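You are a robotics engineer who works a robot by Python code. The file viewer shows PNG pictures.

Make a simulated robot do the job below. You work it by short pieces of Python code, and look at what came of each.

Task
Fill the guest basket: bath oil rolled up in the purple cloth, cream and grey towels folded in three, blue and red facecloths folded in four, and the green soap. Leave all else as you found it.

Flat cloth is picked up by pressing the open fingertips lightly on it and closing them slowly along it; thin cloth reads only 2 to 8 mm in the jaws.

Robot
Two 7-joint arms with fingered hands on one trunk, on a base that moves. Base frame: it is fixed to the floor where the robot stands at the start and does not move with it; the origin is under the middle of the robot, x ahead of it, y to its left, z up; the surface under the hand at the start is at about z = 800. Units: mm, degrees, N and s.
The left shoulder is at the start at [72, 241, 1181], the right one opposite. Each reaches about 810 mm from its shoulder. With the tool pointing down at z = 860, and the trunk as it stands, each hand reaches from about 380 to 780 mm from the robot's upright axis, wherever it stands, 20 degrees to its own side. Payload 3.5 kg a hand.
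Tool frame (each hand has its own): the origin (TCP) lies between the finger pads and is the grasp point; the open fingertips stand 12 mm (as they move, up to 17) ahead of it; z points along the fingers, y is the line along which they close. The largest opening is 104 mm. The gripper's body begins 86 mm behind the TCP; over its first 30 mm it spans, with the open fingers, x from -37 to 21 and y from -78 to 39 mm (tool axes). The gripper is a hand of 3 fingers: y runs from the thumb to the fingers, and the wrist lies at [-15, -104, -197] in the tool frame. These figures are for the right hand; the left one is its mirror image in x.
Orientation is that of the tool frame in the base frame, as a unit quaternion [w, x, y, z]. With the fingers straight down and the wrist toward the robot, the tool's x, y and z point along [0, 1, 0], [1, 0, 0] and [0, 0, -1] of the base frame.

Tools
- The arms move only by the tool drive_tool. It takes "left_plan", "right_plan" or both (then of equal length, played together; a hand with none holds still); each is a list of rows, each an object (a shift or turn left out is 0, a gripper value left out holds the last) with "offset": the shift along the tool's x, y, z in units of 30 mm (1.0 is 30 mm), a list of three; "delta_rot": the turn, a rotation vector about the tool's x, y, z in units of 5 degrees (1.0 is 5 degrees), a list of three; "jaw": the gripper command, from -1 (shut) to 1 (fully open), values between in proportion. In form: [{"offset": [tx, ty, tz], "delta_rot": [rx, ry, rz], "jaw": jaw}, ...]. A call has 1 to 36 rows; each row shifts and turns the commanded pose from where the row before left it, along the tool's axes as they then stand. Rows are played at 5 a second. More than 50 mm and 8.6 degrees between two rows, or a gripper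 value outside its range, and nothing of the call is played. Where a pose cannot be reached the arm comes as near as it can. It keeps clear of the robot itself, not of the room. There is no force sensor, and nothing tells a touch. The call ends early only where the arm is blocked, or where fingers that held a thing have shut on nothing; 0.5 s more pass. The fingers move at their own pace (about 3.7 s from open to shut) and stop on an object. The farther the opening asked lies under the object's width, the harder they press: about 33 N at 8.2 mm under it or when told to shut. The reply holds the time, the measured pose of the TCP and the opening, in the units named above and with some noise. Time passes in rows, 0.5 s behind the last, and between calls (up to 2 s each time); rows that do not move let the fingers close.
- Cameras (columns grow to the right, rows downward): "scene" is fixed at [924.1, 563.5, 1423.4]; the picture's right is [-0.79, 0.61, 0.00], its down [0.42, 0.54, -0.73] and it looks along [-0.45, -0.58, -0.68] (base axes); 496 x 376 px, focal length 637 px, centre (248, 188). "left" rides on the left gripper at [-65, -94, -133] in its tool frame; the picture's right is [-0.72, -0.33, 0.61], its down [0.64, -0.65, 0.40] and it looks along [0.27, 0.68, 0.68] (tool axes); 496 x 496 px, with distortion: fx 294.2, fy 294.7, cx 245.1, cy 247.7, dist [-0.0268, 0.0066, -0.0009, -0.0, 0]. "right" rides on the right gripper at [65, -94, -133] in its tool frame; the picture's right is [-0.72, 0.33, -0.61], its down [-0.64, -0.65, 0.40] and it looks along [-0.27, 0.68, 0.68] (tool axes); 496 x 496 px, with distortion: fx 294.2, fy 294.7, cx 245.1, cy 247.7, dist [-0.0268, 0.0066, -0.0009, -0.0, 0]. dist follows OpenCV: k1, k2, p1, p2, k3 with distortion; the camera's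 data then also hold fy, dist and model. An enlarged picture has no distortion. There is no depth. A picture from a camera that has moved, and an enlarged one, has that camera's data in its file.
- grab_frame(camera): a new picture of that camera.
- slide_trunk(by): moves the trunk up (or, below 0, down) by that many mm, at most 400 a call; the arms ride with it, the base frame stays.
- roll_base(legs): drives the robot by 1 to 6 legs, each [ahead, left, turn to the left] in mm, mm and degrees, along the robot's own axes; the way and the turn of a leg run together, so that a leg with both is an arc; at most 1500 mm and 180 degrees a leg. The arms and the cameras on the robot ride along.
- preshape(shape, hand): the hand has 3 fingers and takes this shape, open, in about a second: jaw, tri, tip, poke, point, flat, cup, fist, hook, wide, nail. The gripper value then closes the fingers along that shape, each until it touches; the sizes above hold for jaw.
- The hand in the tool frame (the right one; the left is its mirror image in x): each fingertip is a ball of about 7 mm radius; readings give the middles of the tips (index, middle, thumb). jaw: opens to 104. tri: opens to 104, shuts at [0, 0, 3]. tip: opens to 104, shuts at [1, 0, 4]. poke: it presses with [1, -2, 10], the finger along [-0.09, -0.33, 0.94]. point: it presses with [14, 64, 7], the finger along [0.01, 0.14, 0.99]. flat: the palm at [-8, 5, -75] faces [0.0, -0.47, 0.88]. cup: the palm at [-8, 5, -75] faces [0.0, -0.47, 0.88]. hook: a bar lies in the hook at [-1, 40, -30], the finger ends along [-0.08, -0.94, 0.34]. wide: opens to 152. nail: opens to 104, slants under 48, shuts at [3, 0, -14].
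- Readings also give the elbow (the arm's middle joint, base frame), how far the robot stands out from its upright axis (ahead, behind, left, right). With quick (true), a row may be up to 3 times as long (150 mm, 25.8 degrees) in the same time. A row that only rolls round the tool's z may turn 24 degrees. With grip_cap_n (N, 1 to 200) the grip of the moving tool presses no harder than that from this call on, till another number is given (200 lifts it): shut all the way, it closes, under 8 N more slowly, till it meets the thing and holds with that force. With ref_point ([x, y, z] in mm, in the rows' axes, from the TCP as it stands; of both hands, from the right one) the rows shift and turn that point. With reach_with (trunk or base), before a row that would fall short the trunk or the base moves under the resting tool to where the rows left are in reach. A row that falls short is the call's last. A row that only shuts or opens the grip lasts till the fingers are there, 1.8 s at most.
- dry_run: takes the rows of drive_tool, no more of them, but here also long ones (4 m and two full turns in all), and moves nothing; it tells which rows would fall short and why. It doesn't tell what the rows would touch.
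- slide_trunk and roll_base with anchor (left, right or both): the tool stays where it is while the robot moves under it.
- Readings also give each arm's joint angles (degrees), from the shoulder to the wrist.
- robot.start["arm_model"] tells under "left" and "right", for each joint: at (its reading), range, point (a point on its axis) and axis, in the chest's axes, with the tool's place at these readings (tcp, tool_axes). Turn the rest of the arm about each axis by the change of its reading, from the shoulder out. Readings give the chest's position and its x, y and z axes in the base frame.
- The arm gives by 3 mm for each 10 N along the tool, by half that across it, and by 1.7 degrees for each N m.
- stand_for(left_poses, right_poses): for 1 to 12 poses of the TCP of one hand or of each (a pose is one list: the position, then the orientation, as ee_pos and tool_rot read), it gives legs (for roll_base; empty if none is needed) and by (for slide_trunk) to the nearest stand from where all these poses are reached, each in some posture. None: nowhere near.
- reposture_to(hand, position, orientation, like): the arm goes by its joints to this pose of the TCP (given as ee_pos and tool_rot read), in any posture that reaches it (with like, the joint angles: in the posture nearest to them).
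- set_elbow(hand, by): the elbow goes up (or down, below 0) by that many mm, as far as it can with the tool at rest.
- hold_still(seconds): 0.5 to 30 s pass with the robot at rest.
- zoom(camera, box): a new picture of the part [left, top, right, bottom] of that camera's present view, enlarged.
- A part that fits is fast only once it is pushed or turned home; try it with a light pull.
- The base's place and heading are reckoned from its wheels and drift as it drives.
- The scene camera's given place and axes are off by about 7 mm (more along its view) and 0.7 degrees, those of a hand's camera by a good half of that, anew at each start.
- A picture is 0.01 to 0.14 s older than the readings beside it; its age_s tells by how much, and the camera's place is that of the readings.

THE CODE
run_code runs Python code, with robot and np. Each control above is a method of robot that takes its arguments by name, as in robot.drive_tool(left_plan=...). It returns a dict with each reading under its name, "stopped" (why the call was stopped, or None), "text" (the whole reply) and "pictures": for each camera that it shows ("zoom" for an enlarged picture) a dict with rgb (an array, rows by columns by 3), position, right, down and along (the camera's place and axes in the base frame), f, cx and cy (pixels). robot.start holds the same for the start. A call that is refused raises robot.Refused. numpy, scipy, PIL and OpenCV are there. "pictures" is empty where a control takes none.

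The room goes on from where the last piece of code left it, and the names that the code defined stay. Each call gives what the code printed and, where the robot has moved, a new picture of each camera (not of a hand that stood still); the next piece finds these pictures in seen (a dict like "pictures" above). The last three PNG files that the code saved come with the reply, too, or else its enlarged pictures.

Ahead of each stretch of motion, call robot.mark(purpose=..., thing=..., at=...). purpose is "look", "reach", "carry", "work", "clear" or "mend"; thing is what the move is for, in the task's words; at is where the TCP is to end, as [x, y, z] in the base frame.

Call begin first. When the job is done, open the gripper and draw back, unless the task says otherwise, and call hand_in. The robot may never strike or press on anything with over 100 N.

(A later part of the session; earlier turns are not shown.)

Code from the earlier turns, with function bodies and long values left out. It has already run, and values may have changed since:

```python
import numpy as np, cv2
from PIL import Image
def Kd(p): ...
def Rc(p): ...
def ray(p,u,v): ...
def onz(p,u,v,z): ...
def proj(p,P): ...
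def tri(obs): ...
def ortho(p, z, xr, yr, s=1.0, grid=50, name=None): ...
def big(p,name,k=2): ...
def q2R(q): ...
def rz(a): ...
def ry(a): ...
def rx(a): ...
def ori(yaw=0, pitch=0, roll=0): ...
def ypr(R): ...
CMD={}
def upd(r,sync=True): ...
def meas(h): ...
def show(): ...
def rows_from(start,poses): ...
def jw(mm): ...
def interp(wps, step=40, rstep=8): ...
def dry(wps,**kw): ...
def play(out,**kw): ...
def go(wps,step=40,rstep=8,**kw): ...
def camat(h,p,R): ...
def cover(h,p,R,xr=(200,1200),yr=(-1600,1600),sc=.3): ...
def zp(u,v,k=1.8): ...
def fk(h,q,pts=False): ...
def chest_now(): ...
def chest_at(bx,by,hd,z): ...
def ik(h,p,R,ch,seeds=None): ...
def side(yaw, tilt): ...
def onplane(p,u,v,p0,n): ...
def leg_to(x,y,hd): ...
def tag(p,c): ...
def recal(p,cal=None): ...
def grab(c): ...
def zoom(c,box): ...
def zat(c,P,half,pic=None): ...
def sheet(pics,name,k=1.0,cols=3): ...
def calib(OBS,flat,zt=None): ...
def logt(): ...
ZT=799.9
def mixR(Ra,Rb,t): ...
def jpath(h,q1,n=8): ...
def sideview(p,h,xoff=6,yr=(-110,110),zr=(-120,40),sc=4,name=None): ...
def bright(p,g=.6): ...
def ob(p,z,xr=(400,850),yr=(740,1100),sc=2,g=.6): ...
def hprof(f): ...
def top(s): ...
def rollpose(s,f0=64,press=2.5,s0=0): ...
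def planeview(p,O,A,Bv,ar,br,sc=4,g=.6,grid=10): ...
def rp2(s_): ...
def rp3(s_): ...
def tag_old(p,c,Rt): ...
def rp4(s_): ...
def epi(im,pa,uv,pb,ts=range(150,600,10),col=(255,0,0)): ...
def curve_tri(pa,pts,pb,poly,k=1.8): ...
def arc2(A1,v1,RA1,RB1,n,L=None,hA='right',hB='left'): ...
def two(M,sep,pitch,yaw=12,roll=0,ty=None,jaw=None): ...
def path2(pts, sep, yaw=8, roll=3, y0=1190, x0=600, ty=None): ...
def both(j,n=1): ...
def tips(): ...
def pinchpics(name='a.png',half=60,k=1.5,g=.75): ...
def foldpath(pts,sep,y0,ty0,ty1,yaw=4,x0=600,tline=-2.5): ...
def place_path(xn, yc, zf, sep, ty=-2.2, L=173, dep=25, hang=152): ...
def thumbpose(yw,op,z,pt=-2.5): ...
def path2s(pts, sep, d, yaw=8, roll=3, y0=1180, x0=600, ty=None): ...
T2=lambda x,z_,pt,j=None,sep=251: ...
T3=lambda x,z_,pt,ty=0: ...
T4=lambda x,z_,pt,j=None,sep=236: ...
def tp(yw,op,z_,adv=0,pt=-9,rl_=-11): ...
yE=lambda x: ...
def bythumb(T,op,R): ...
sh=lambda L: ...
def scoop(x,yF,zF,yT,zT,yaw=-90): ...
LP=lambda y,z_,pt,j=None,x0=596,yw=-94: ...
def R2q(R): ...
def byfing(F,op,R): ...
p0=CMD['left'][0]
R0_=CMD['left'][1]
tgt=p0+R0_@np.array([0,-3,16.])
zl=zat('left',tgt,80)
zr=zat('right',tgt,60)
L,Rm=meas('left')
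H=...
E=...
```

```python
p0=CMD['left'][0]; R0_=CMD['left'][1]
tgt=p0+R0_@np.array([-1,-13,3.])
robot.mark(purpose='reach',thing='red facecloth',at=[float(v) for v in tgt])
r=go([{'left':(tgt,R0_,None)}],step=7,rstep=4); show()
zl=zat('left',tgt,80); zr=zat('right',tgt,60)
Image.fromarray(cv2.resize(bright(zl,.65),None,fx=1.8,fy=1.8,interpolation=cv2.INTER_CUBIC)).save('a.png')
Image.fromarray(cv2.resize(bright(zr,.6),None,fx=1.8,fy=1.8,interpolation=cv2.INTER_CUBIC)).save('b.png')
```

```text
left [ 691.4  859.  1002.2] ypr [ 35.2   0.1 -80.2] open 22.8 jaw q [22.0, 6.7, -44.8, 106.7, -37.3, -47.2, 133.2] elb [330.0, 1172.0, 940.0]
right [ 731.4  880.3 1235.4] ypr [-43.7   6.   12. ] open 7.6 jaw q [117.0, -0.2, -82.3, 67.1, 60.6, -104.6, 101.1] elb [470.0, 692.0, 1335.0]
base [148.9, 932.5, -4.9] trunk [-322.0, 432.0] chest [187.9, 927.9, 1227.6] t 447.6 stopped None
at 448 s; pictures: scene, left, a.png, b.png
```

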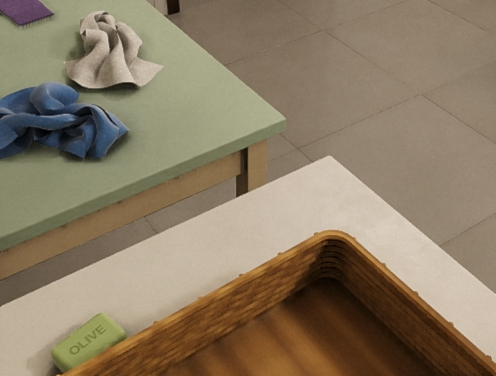

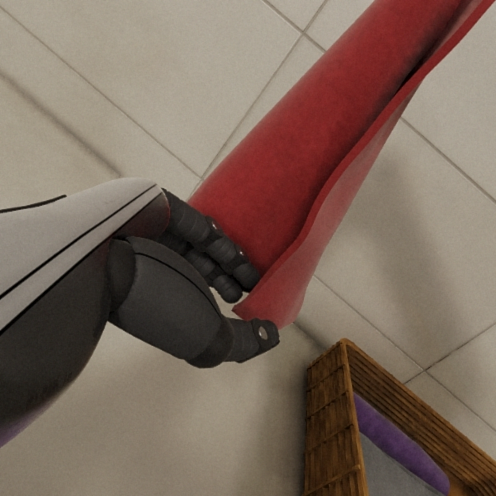

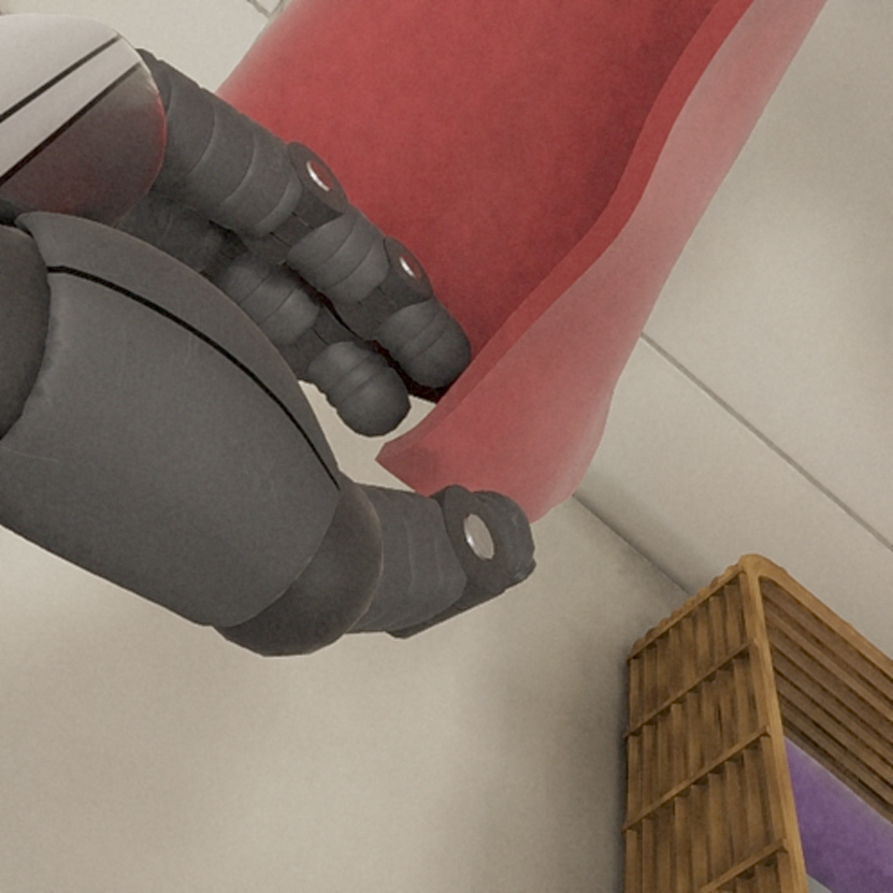

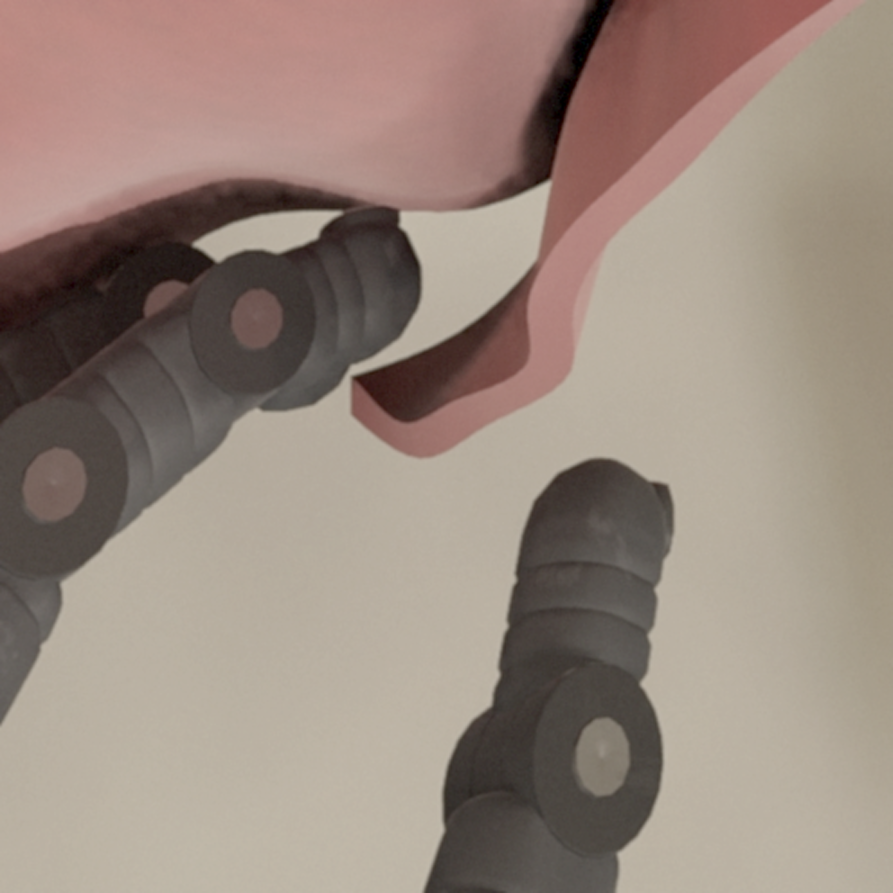

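```python
p0=CMD['left'][0]; R0_=CMD['left'][1]
tgt=p0+R0_@np.array([0,5,0.])+np.array([0,0,22.])
robot.mark(purpose='reach',thing='red facecloth',at=[float(v) for v in tgt])
r=go([{'left':(tgt,R0_,None)}],step=22,rstep=4); show()
zl=zat('left',tgt,80); zr=zat('right',tgt,60)
Image.fromarray(cv2.resize(bright(zl,.65),None,fx=1.8,fy=1.8,interpolation=cv2.INTER_CUBIC)).save('a.png')
Image.fromarray(cv2.resize(bright(zr,.6),None,fx=1.8,fy=1.8,interpolation=cv2.INTER_CUBIC)).save('b.png')
```

```text
left [ 694.4  862.1 1023.6] ypr [ 35.2   0.1 -80.2] open 22.8 jaw q [23.9, 6.9, -44.2, 109.4, -33.4, -50.2, 129.7] elb [339.0, 1173.0, 944.0]
right [ 731.4  880.3 1235.5] ypr [-43.7   6.   12. ] open 7.6 jaw q [117.0, -0.2, -82.3, 67.1, 60.6, -104.6, 101.1] elb [470.0, 692.0, 1335.0]
base [148.9, 932.4, -4.9] trunk [-322.0, 432.0] chest [187.8, 927.9, 1227.6] t 449.4 stopped None
at 450 s; pictures: scene, left, a.png, b.png
```

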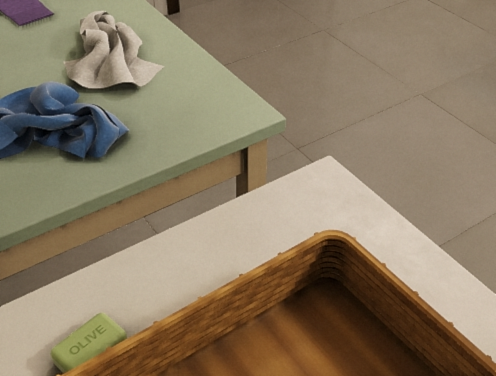

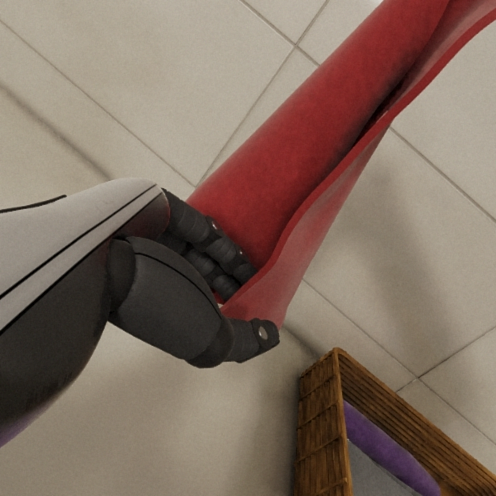

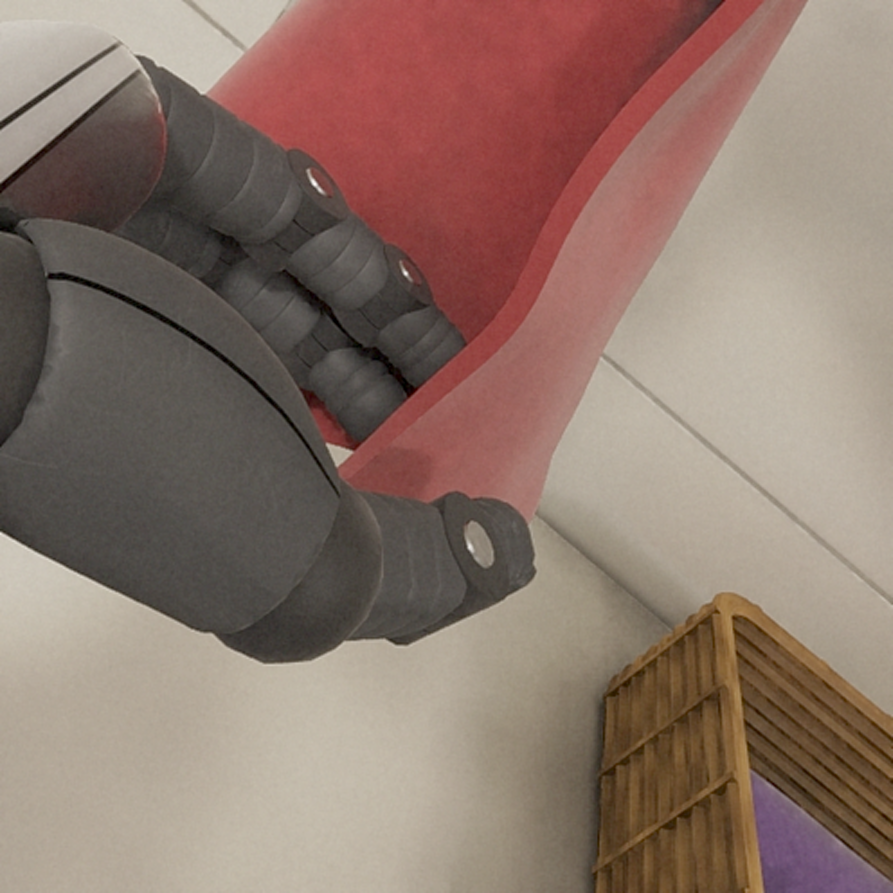

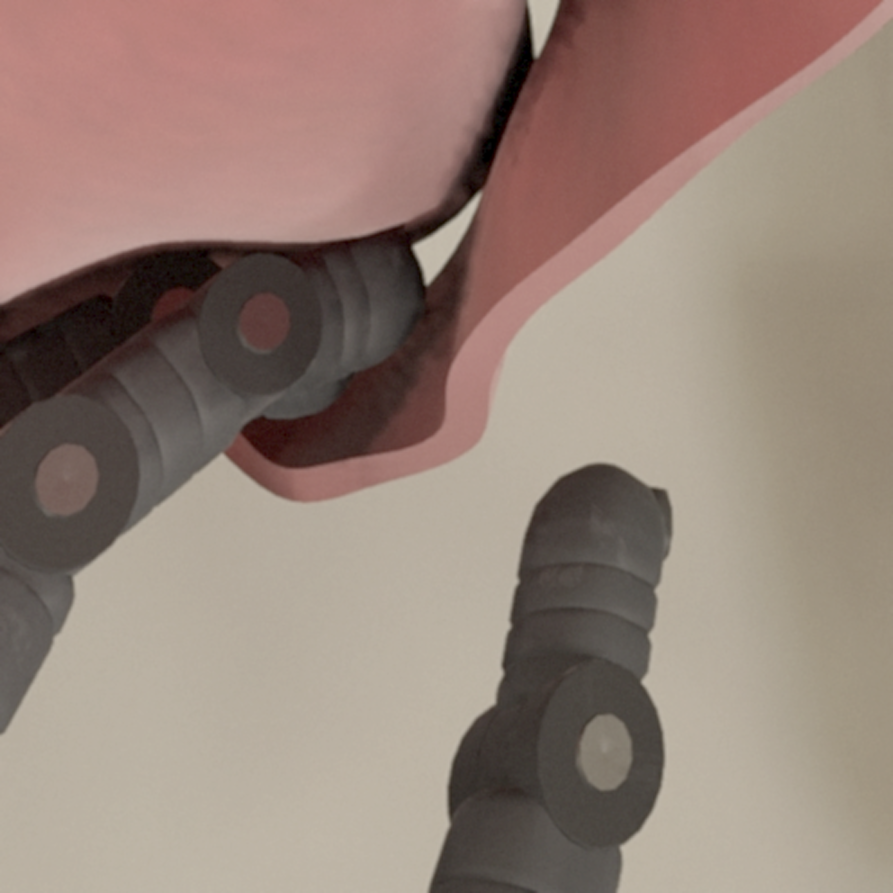

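```python
L,Rm=meas('left')
H=curve_tri(zl,[(345,470),(400,425),(450,380),(505,335),(545,265)],zr,[(232,440),(270,472),(305,484),(380,468),(450,447),(468,410),(478,355),(540,285),(880,20)])
print(((H-L)@Rm).round(1))
p0=CMD['left'][0]; R0_=CMD['left'][1]
tgt=p0+R0_@np.array([0,0,1.])+np.array([0,0,-17.])
robot.mark(purpose='reach',thing='red facecloth',at=[float(v) for v in tgt])
r=go([{'left':(tgt,R0_,None)}],step=22,rstep=4); show()
zl=zat('left',tgt,80); zr=zat('right',tgt,60)
Image.fromarray(cv2.resize(bright(zl,.65),None,fx=1.8,fy=1.8,interpolation=cv2.INTER_CUBIC)).save('a.png')
Image.fromarray(cv2.resize(bright(zr,.6),None,fx=1.8,fy=1.8,interpolation=cv2.INTER_CUBIC)).save('b.png')
```

```text
(345, 470) [ 697.7  870.4 1004.1] 0.4
(400, 425) [ 696.1  869.  1019.9] 1.0
(450, 380) [ 694.5  868.4 1034.1] 1.3
(505, 335) [ 695.8  866.5 1046.5] 0.9
(545, 265) [ 699.2  868.9 1059.6] 0.1
[[ 20.1   7.4  -1.5]
 [  4.4   5.4  -3.9]
 [ -9.4   3.7  -6.8]
 [-22.1   3.7  -6.6]
 [-35.    7.9  -8.9]]
left [ 695.1  860.9 1006.4] ypr [ 35.2   0.1 -80.2] open 22.8 jaw q [23.1, 7.3, -44.9, 106.9, -36.1, -47.9, 133.0] elb [335.0, 1175.0, 942.0]
right [ 731.3  880.2 1235.5] ypr [-43.7   6.   12. ] open 7.6 jaw q [117.0, -0.2, -82.3, 67.1, 60.6, -104.6, 101.1] elb [470.0, 692.0, 1335.0]
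base [148.9, 932.5, -4.9] trunk [-322.0, 432.0] chest [187.8, 927.7, 1227.4] t 451.3 stopped None
at 452 s; pictures: scene, left, a.png, b.png
```

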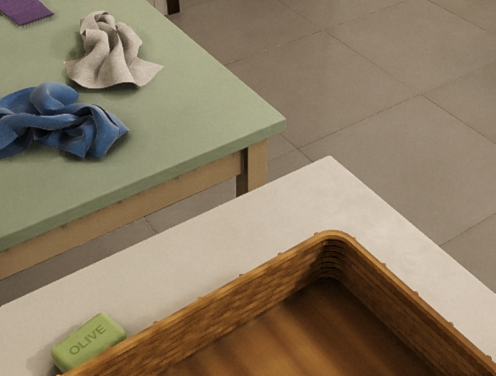

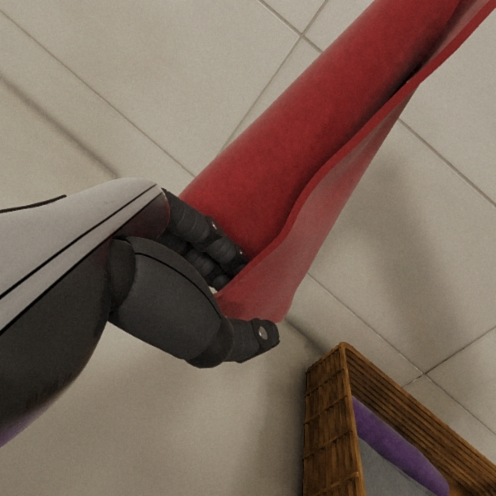

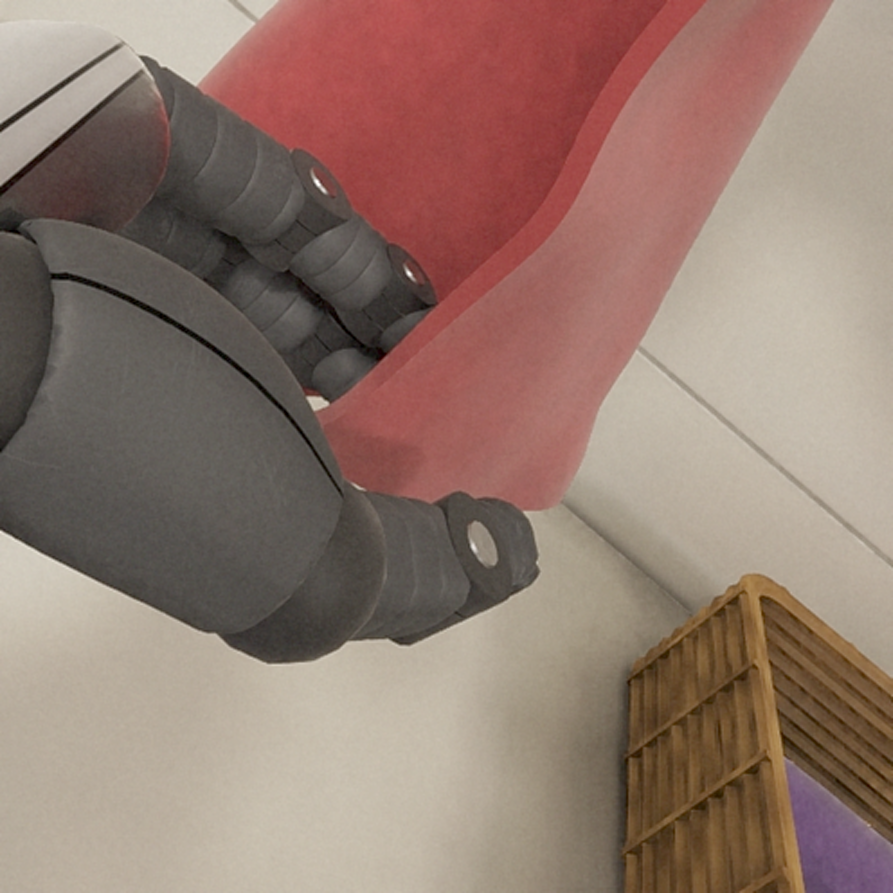

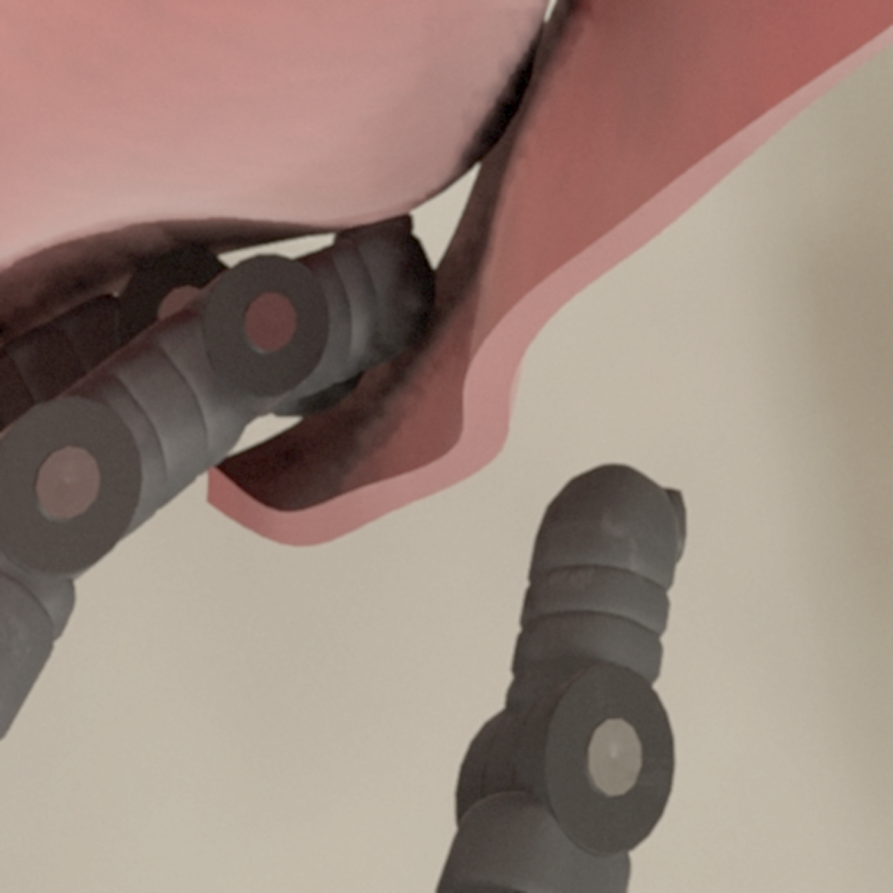

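```python
L,Rm=meas('left')
H=curve_tri(zl,[(325,415),(365,380),(420,325),(480,275),(545,222)],zr,[(212,485),(260,518),(300,528),(380,495),(470,455),(487,420),(492,360),(560,285),(880,40)])
print(((H-L)@Rm).round(1))
robot.mark(purpose='reach',thing='red facecloth',at=[float(v) for v in L])
r=go([{'left':(None,None,-1),'n':1},{'left':(None,None,-1),'n':3}],grip_cap_n=16); show(); tips()
zl=zat('left',L,80); zr=zat('right',L,60)
Image.fromarray(cv2.resize(bright(zl,.65),None,fx=1.8,fy=1.8,interpolation=cv2.INTER_CUBIC)).save('a.png')
Image.fromarray(cv2.resize(bright(zr,.6),None,fx=1.8,fy=1.8,interpolation=cv2.INTER_CUBIC)).save('b.png')
```

```text
(325, 415) [698.4 879.6 993.5] 0.5
(365, 380) [ 695.   879.  1006.4] 0.8
(420, 325) [ 694.   878.4 1021.9] 0.6
(480, 275) [ 693.2  876.7 1036. ] 0.9
(545, 222) [ 692.7  874.7 1049.9] 0.8
[[ 15.   13.5 -11. ]
 [  2.5  10.4 -14.6]
 [-12.7   9.2 -17.4]
 [-26.8   7.6 -18.8]
 [-40.7   6.1 -19.9]]
left [ 695.4  861.  1006.8] ypr [ 35.2   0.1 -80.2] open 0.0 jaw q [23.2, 7.3, -44.9, 106.9, -36.0, -47.9, 133.0] elb [336.0, 1175.0, 942.0]
right [ 731.4  880.3 1235.2] ypr [-43.7   6.   12. ] open 7.2 jaw q [117.0, -0.2, -82.3, 67.1, 60.6, -104.6, 101.1] elb [470.0, 692.0, 1335.0]
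base [148.9, 932.5, -4.9] trunk [-322.0, 432.0] chest [187.9, 927.8, 1227.4] t 454.6 stopped None
L 0.0 [[-10.8, -0.1, 2.9], [11.6, 2.2, 3.6], [0.3, -7.7, 4.3]] R 7.2 [[6.1, 10.2, 4.1], [-10.5, 10.3, 4.5], [0.9, -6.3, 0.8]]
at 455 s; pictures: scene, left, a.png, b.png
```

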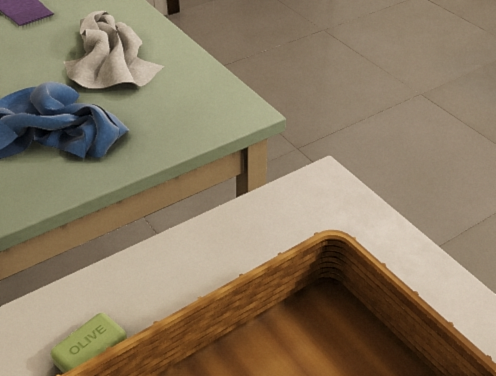

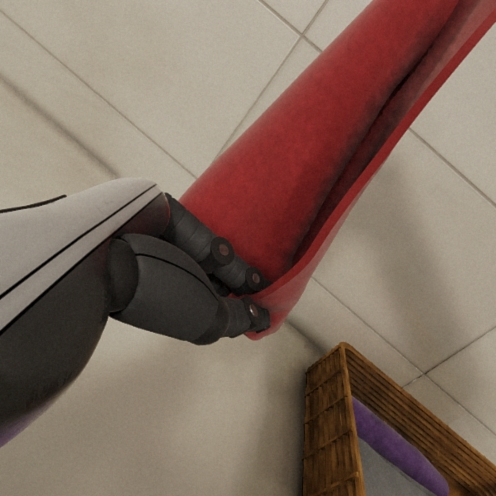

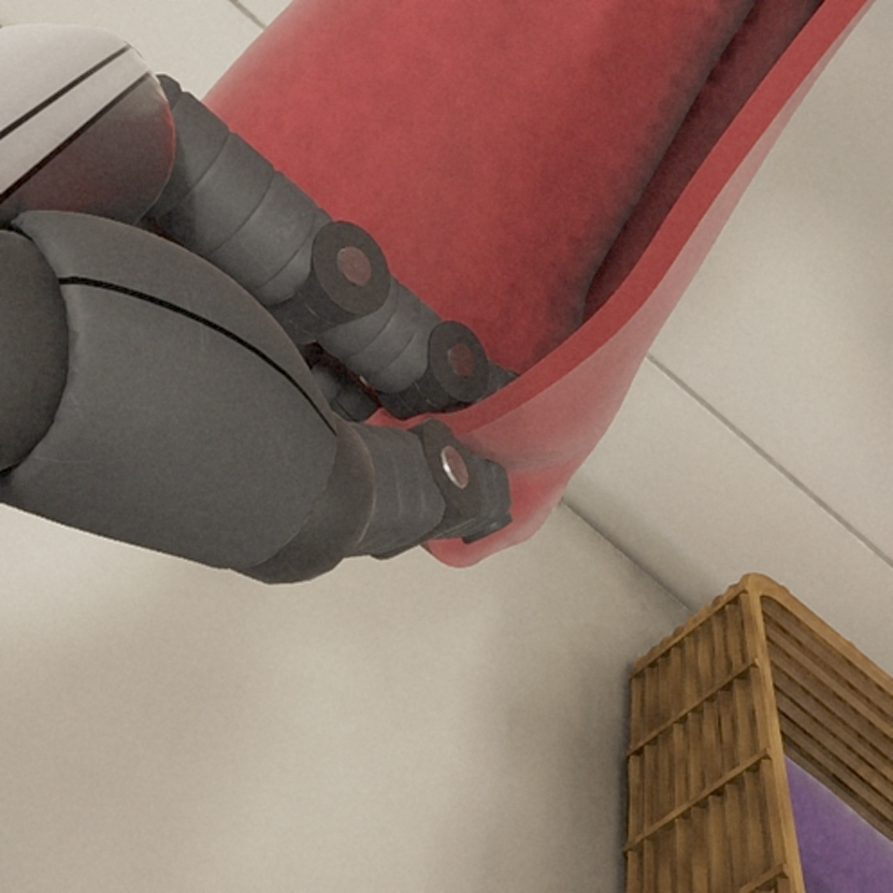

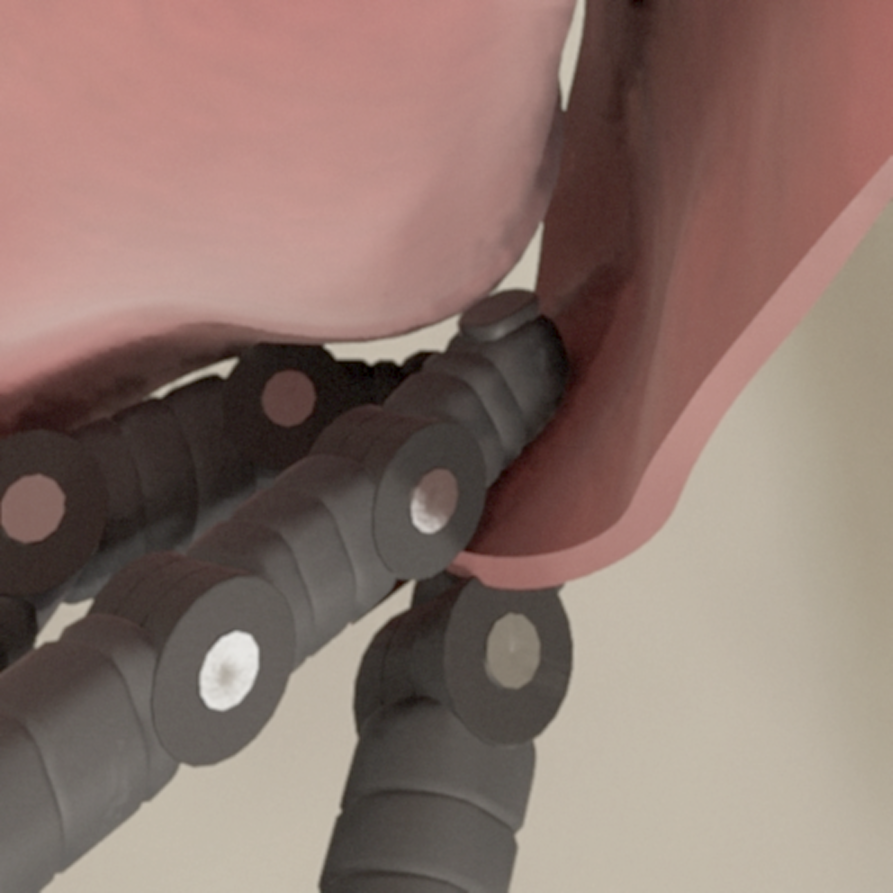

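```python
def sp(M,u,sep,oR,oL):
    u=np.array(u,float);u/=np.linalg.norm(u);M=np.array(M,float)
    return {'right':(M-u*sep/2,ori(*oR),None),'left':(M+u*sep/2,ori(*oL),None)}
W=[sp([700,880,1122],[-.38,.15,-.91],226,(-50,-3,14),(35,3,-66)),
   sp([690,905,1122],[-.35,.66,-.66],220,(-62,-17,16),(24,6,-42)),
   sp([688,930,1120],[-.14,.95,-.28],220,(-75,-32,18),(6,10,-20)),
   sp([690,945,1118],[.1,.995,0],222,(-85,-42,20),(-10,12,-7))]
for w in W: print(w['right'][0].round(0),w['left'][0].round(0))
print(dry(W))
```

```text
[ 743.  863. 1225.] [ 657.  897. 1019.]
[ 729.  832. 1195.] [ 651.  978. 1049.]
[ 703.  826. 1151.] [ 673. 1034. 1089.]
[ 679.  835. 1118.] [ 701. 1055. 1118.]
every row is in reach
left fingertips at the last pose, as now bent (base frame): [[700.0, 1045.0, 1117.0], [706.0, 1067.0, 1114.0], [694.0, 1058.0, 1113.0]]
right fingertips at the last pose, as now bent (base frame): [[686.0, 829.0, 1110.0], [669.0, 832.0, 1106.0], [679.0, 840.0, 1122.0]]
at 455 s; pictures: scene
```

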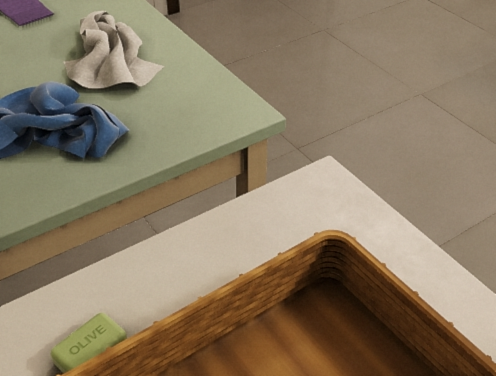

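```python
robot.mark(purpose='work',thing='red facecloth',at=[701,1055,1118])
r=go(W,step=25,rstep=6); show(); tips()
pl=grab('left');pr=grab('right')
for n,p in(('l',pl),('r',pr)):
    Image.fromarray(cv2.resize(bright(p,.7),None,fx=1.8,fy=1.8,interpolation=cv2.INTER_CUBIC)).save(n+'.png')
    print(n,np.round(p['position']),np.round(p['along'],2))
```

```text
left [ 700.5 1056.6 1119.4] ypr [-10.3  12.1  -6.8] open 0.0 jaw q [64.8, 36.9, -35.8, 118.2, 42.7, -93.8, 46.4] elb [467.0, 1314.0, 1112.0]
right [ 677.8  834.7 1117.8] ypr [-85.  -42.2  19.8] open 5.3 jaw q [101.4, 26.8, -78.3, 94.8, 84.0, -92.3, 160.5] elb [458.0, 553.0, 1254.0]
base [148.9, 932.4, -4.9] trunk [-322.0, 432.0] chest [188.3, 927.7, 1226.0] t 459.0 stopped None
L 0.0 [[-12.4, 1.2, 4.3], [11.6, 2.2, 3.6], [0.6, -6.7, 4.0]] R 5.3 [[6.3, 8.7, 4.0], [-10.5, 10.3, 4.5], [-0.6, -7.2, 1.9]]
l [ 570. 1031. 1238.] [ 0.84  0.04 -0.55]
r [ 697.  807. 1288.] [-0.03 -0.02 -1.  ]
at 460 s; pictures: scene, right, left, l.png, r.png
```

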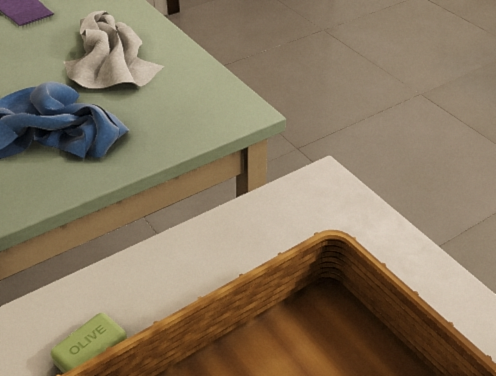

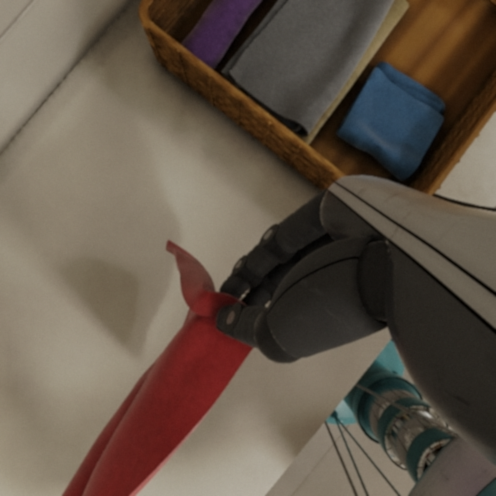

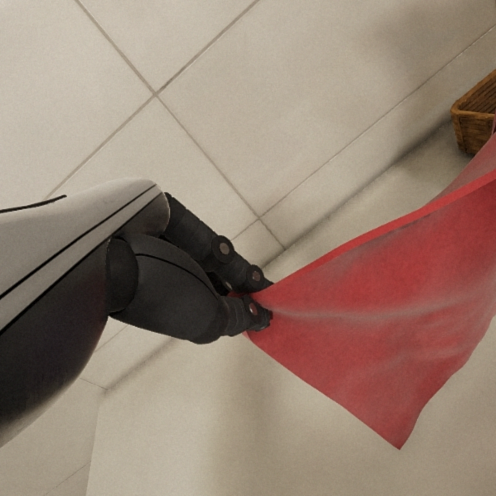

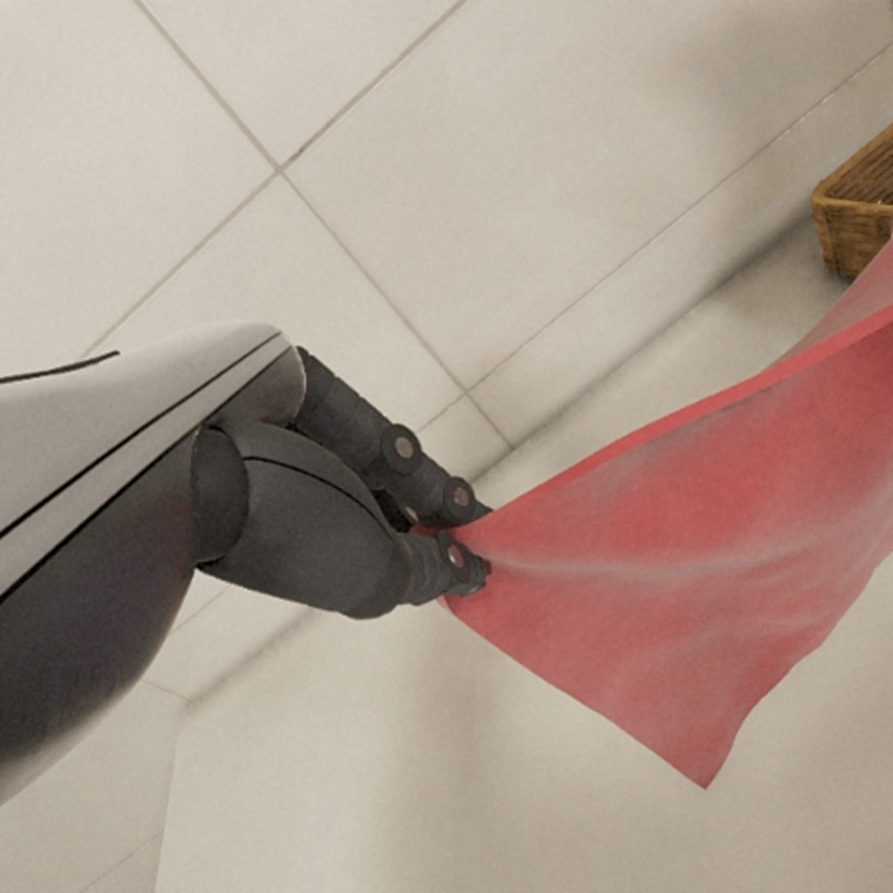

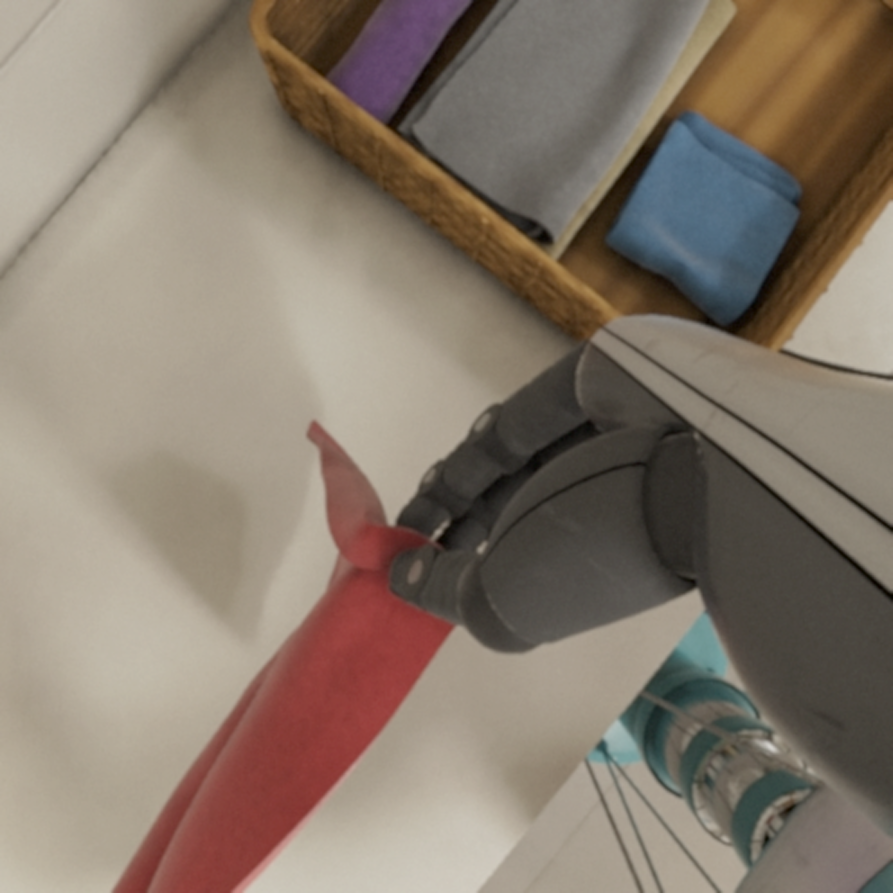

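```python
pL,pR=meas('left')[0],meas('right')[0]
def ondist(p,uv,P,d):
    o,rr=ray(p,*zp(*uv)); ts=np.arange(50,700,.5); X=o+rr*ts[:,None]; D=np.linalg.norm(X-P,axis=1); i=np.where((D[:-1]<d)&(D[1:]>=d))[0]; return X[i].round(0)
for d in (250,260): print('R3',ondist(pl,(706,788),pL,d),'R4',ondist(pr,(313,425),pR,d))
for uv in [(340,445),(365,480),(385,515),(335,570),(280,650),(200,750),(115,890)]: print(uv,onz(pr,*zp(*uv),862).round(0))
for uv in [(735,740),(770,690),(820,645),(860,600),(890,560)]: print(uv,onz(pl,*zp(*uv),858).round(0))
Image.fromarray(ob(pr,862,(600,850),(740,1100),sc=2.5)).save('a.png')
Image.fromarray(ob(pl,860,(600,850),(740,1100),sc=2.5)).save('b.png')
z1=zoom('right',[140,215,280,355]); Image.fromarray(cv2.resize(bright(z1,.6),None,fx=1.8,fy=1.8,interpolation=cv2.INTER_CUBIC)).save('c.png')
```

```text
R3 [[ 683. 1062.  870.]] R4 [[774. 837. 888.]]
R3 [[ 686. 1063.  860.]] R4 [[776. 838. 877.]]
(340, 445) [753. 841. 862.]
(365, 480) [721. 853. 862.]
(385, 515) [692. 868. 862.]
(335, 570) [702. 926. 862.]
(280, 650) [ 703. 1004.  862.]
(200, 750) [ 713. 1106.  862.]
(115, 890) [ 709. 1239.  862.]
(735, 740) [ 695. 1031.  858.]
(770, 690) [703. 995. 858.]
(820, 645) [703. 954. 858.]
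(860, 600) [707. 917. 858.]
(890, 560) [713. 885. 858.]
at 462 s; pictures: a.png, b.png, c.png
```

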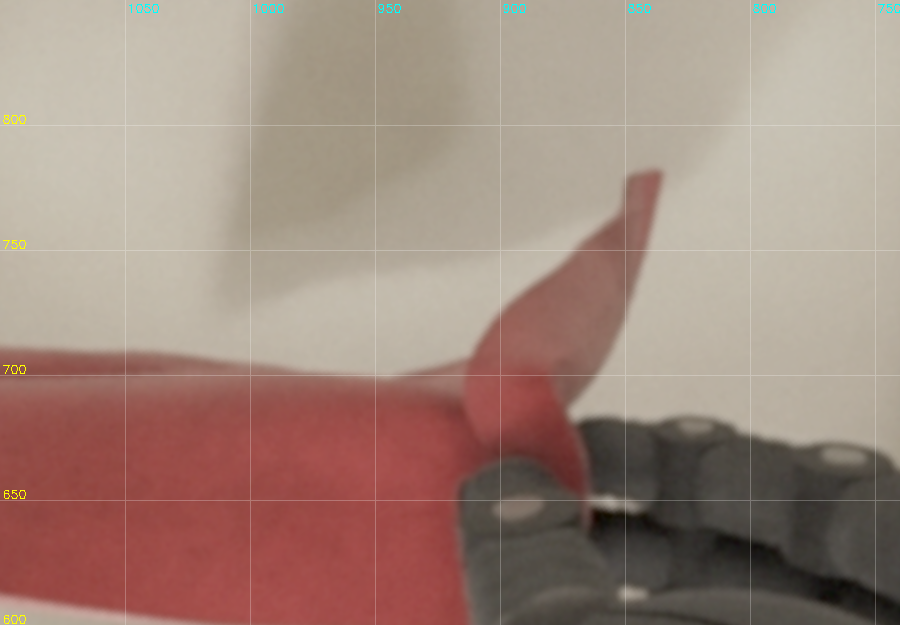

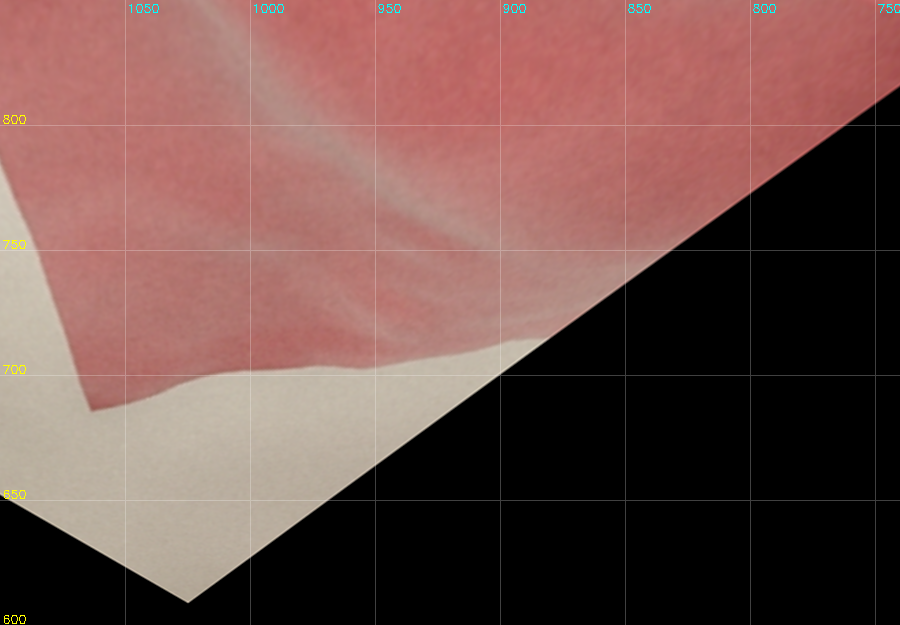

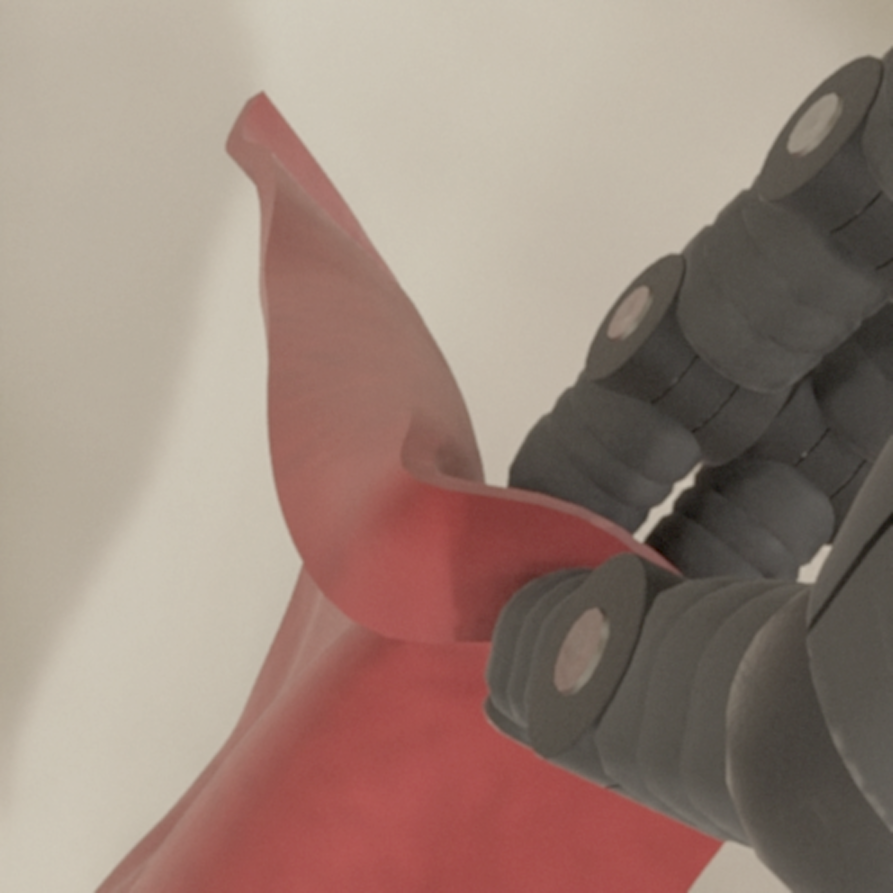

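```python
leg=leg_to(120,1603,-5); print(leg)
robot.mark(purpose='carry',thing='red facecloth',at=[672,1727,1119])
r=robot.roll_base(legs=[leg]); upd(r); show(); tips()
pl=grab('left');pr=grab('right')
for n,p in(('l',pl),('r',pr)):
    Image.fromarray(cv2.resize(bright(p,.7),None,fx=1.8,fy=1.8,interpolation=cv2.INTER_CUBIC)).save(n+'.png')
Image.fromarray(np.hstack([ob(pl,ZT,(400,1200),(1300,1800),sc=1.2),ob(pr,ZT,(400,1200),(1300,1800),sc=1.2)])).save('a.png')
```

```text
[-86.65585078473343, 665.6052385046064, -0.09999999999999964]
left [ 668.1 1729.  1119.1] ypr [-10.6  12.1  -6.9] open 0.0 jaw q [64.7, 36.8, -35.8, 118.2, 42.6, -93.8, 46.5] elb [437.0, 1989.0, 1111.0]
right [ 643.9 1507.6 1117.9] ypr [-85.3 -42.1  19.8] open 5.3 jaw q [101.5, 26.7, -78.4, 94.6, 84.0, -92.4, 160.3] elb [422.0, 1228.0, 1254.0]
base [114.8, 1610.2, -5.2] trunk [-320.0, 434.0] chest [154.8, 1604.2, 1225.9] t 465.8 stopped None
L 0.0 [[-12.4, 1.2, 4.3], [11.6, 2.2, 3.6], [0.6, -6.7, 4.0]] R 5.3 [[6.3, 8.7, 4.0], [-10.5, 10.3, 4.5], [-0.6, -7.2, 1.9]]
at 466 s; pictures: scene, right, left, l.png, r.png, a.png
```

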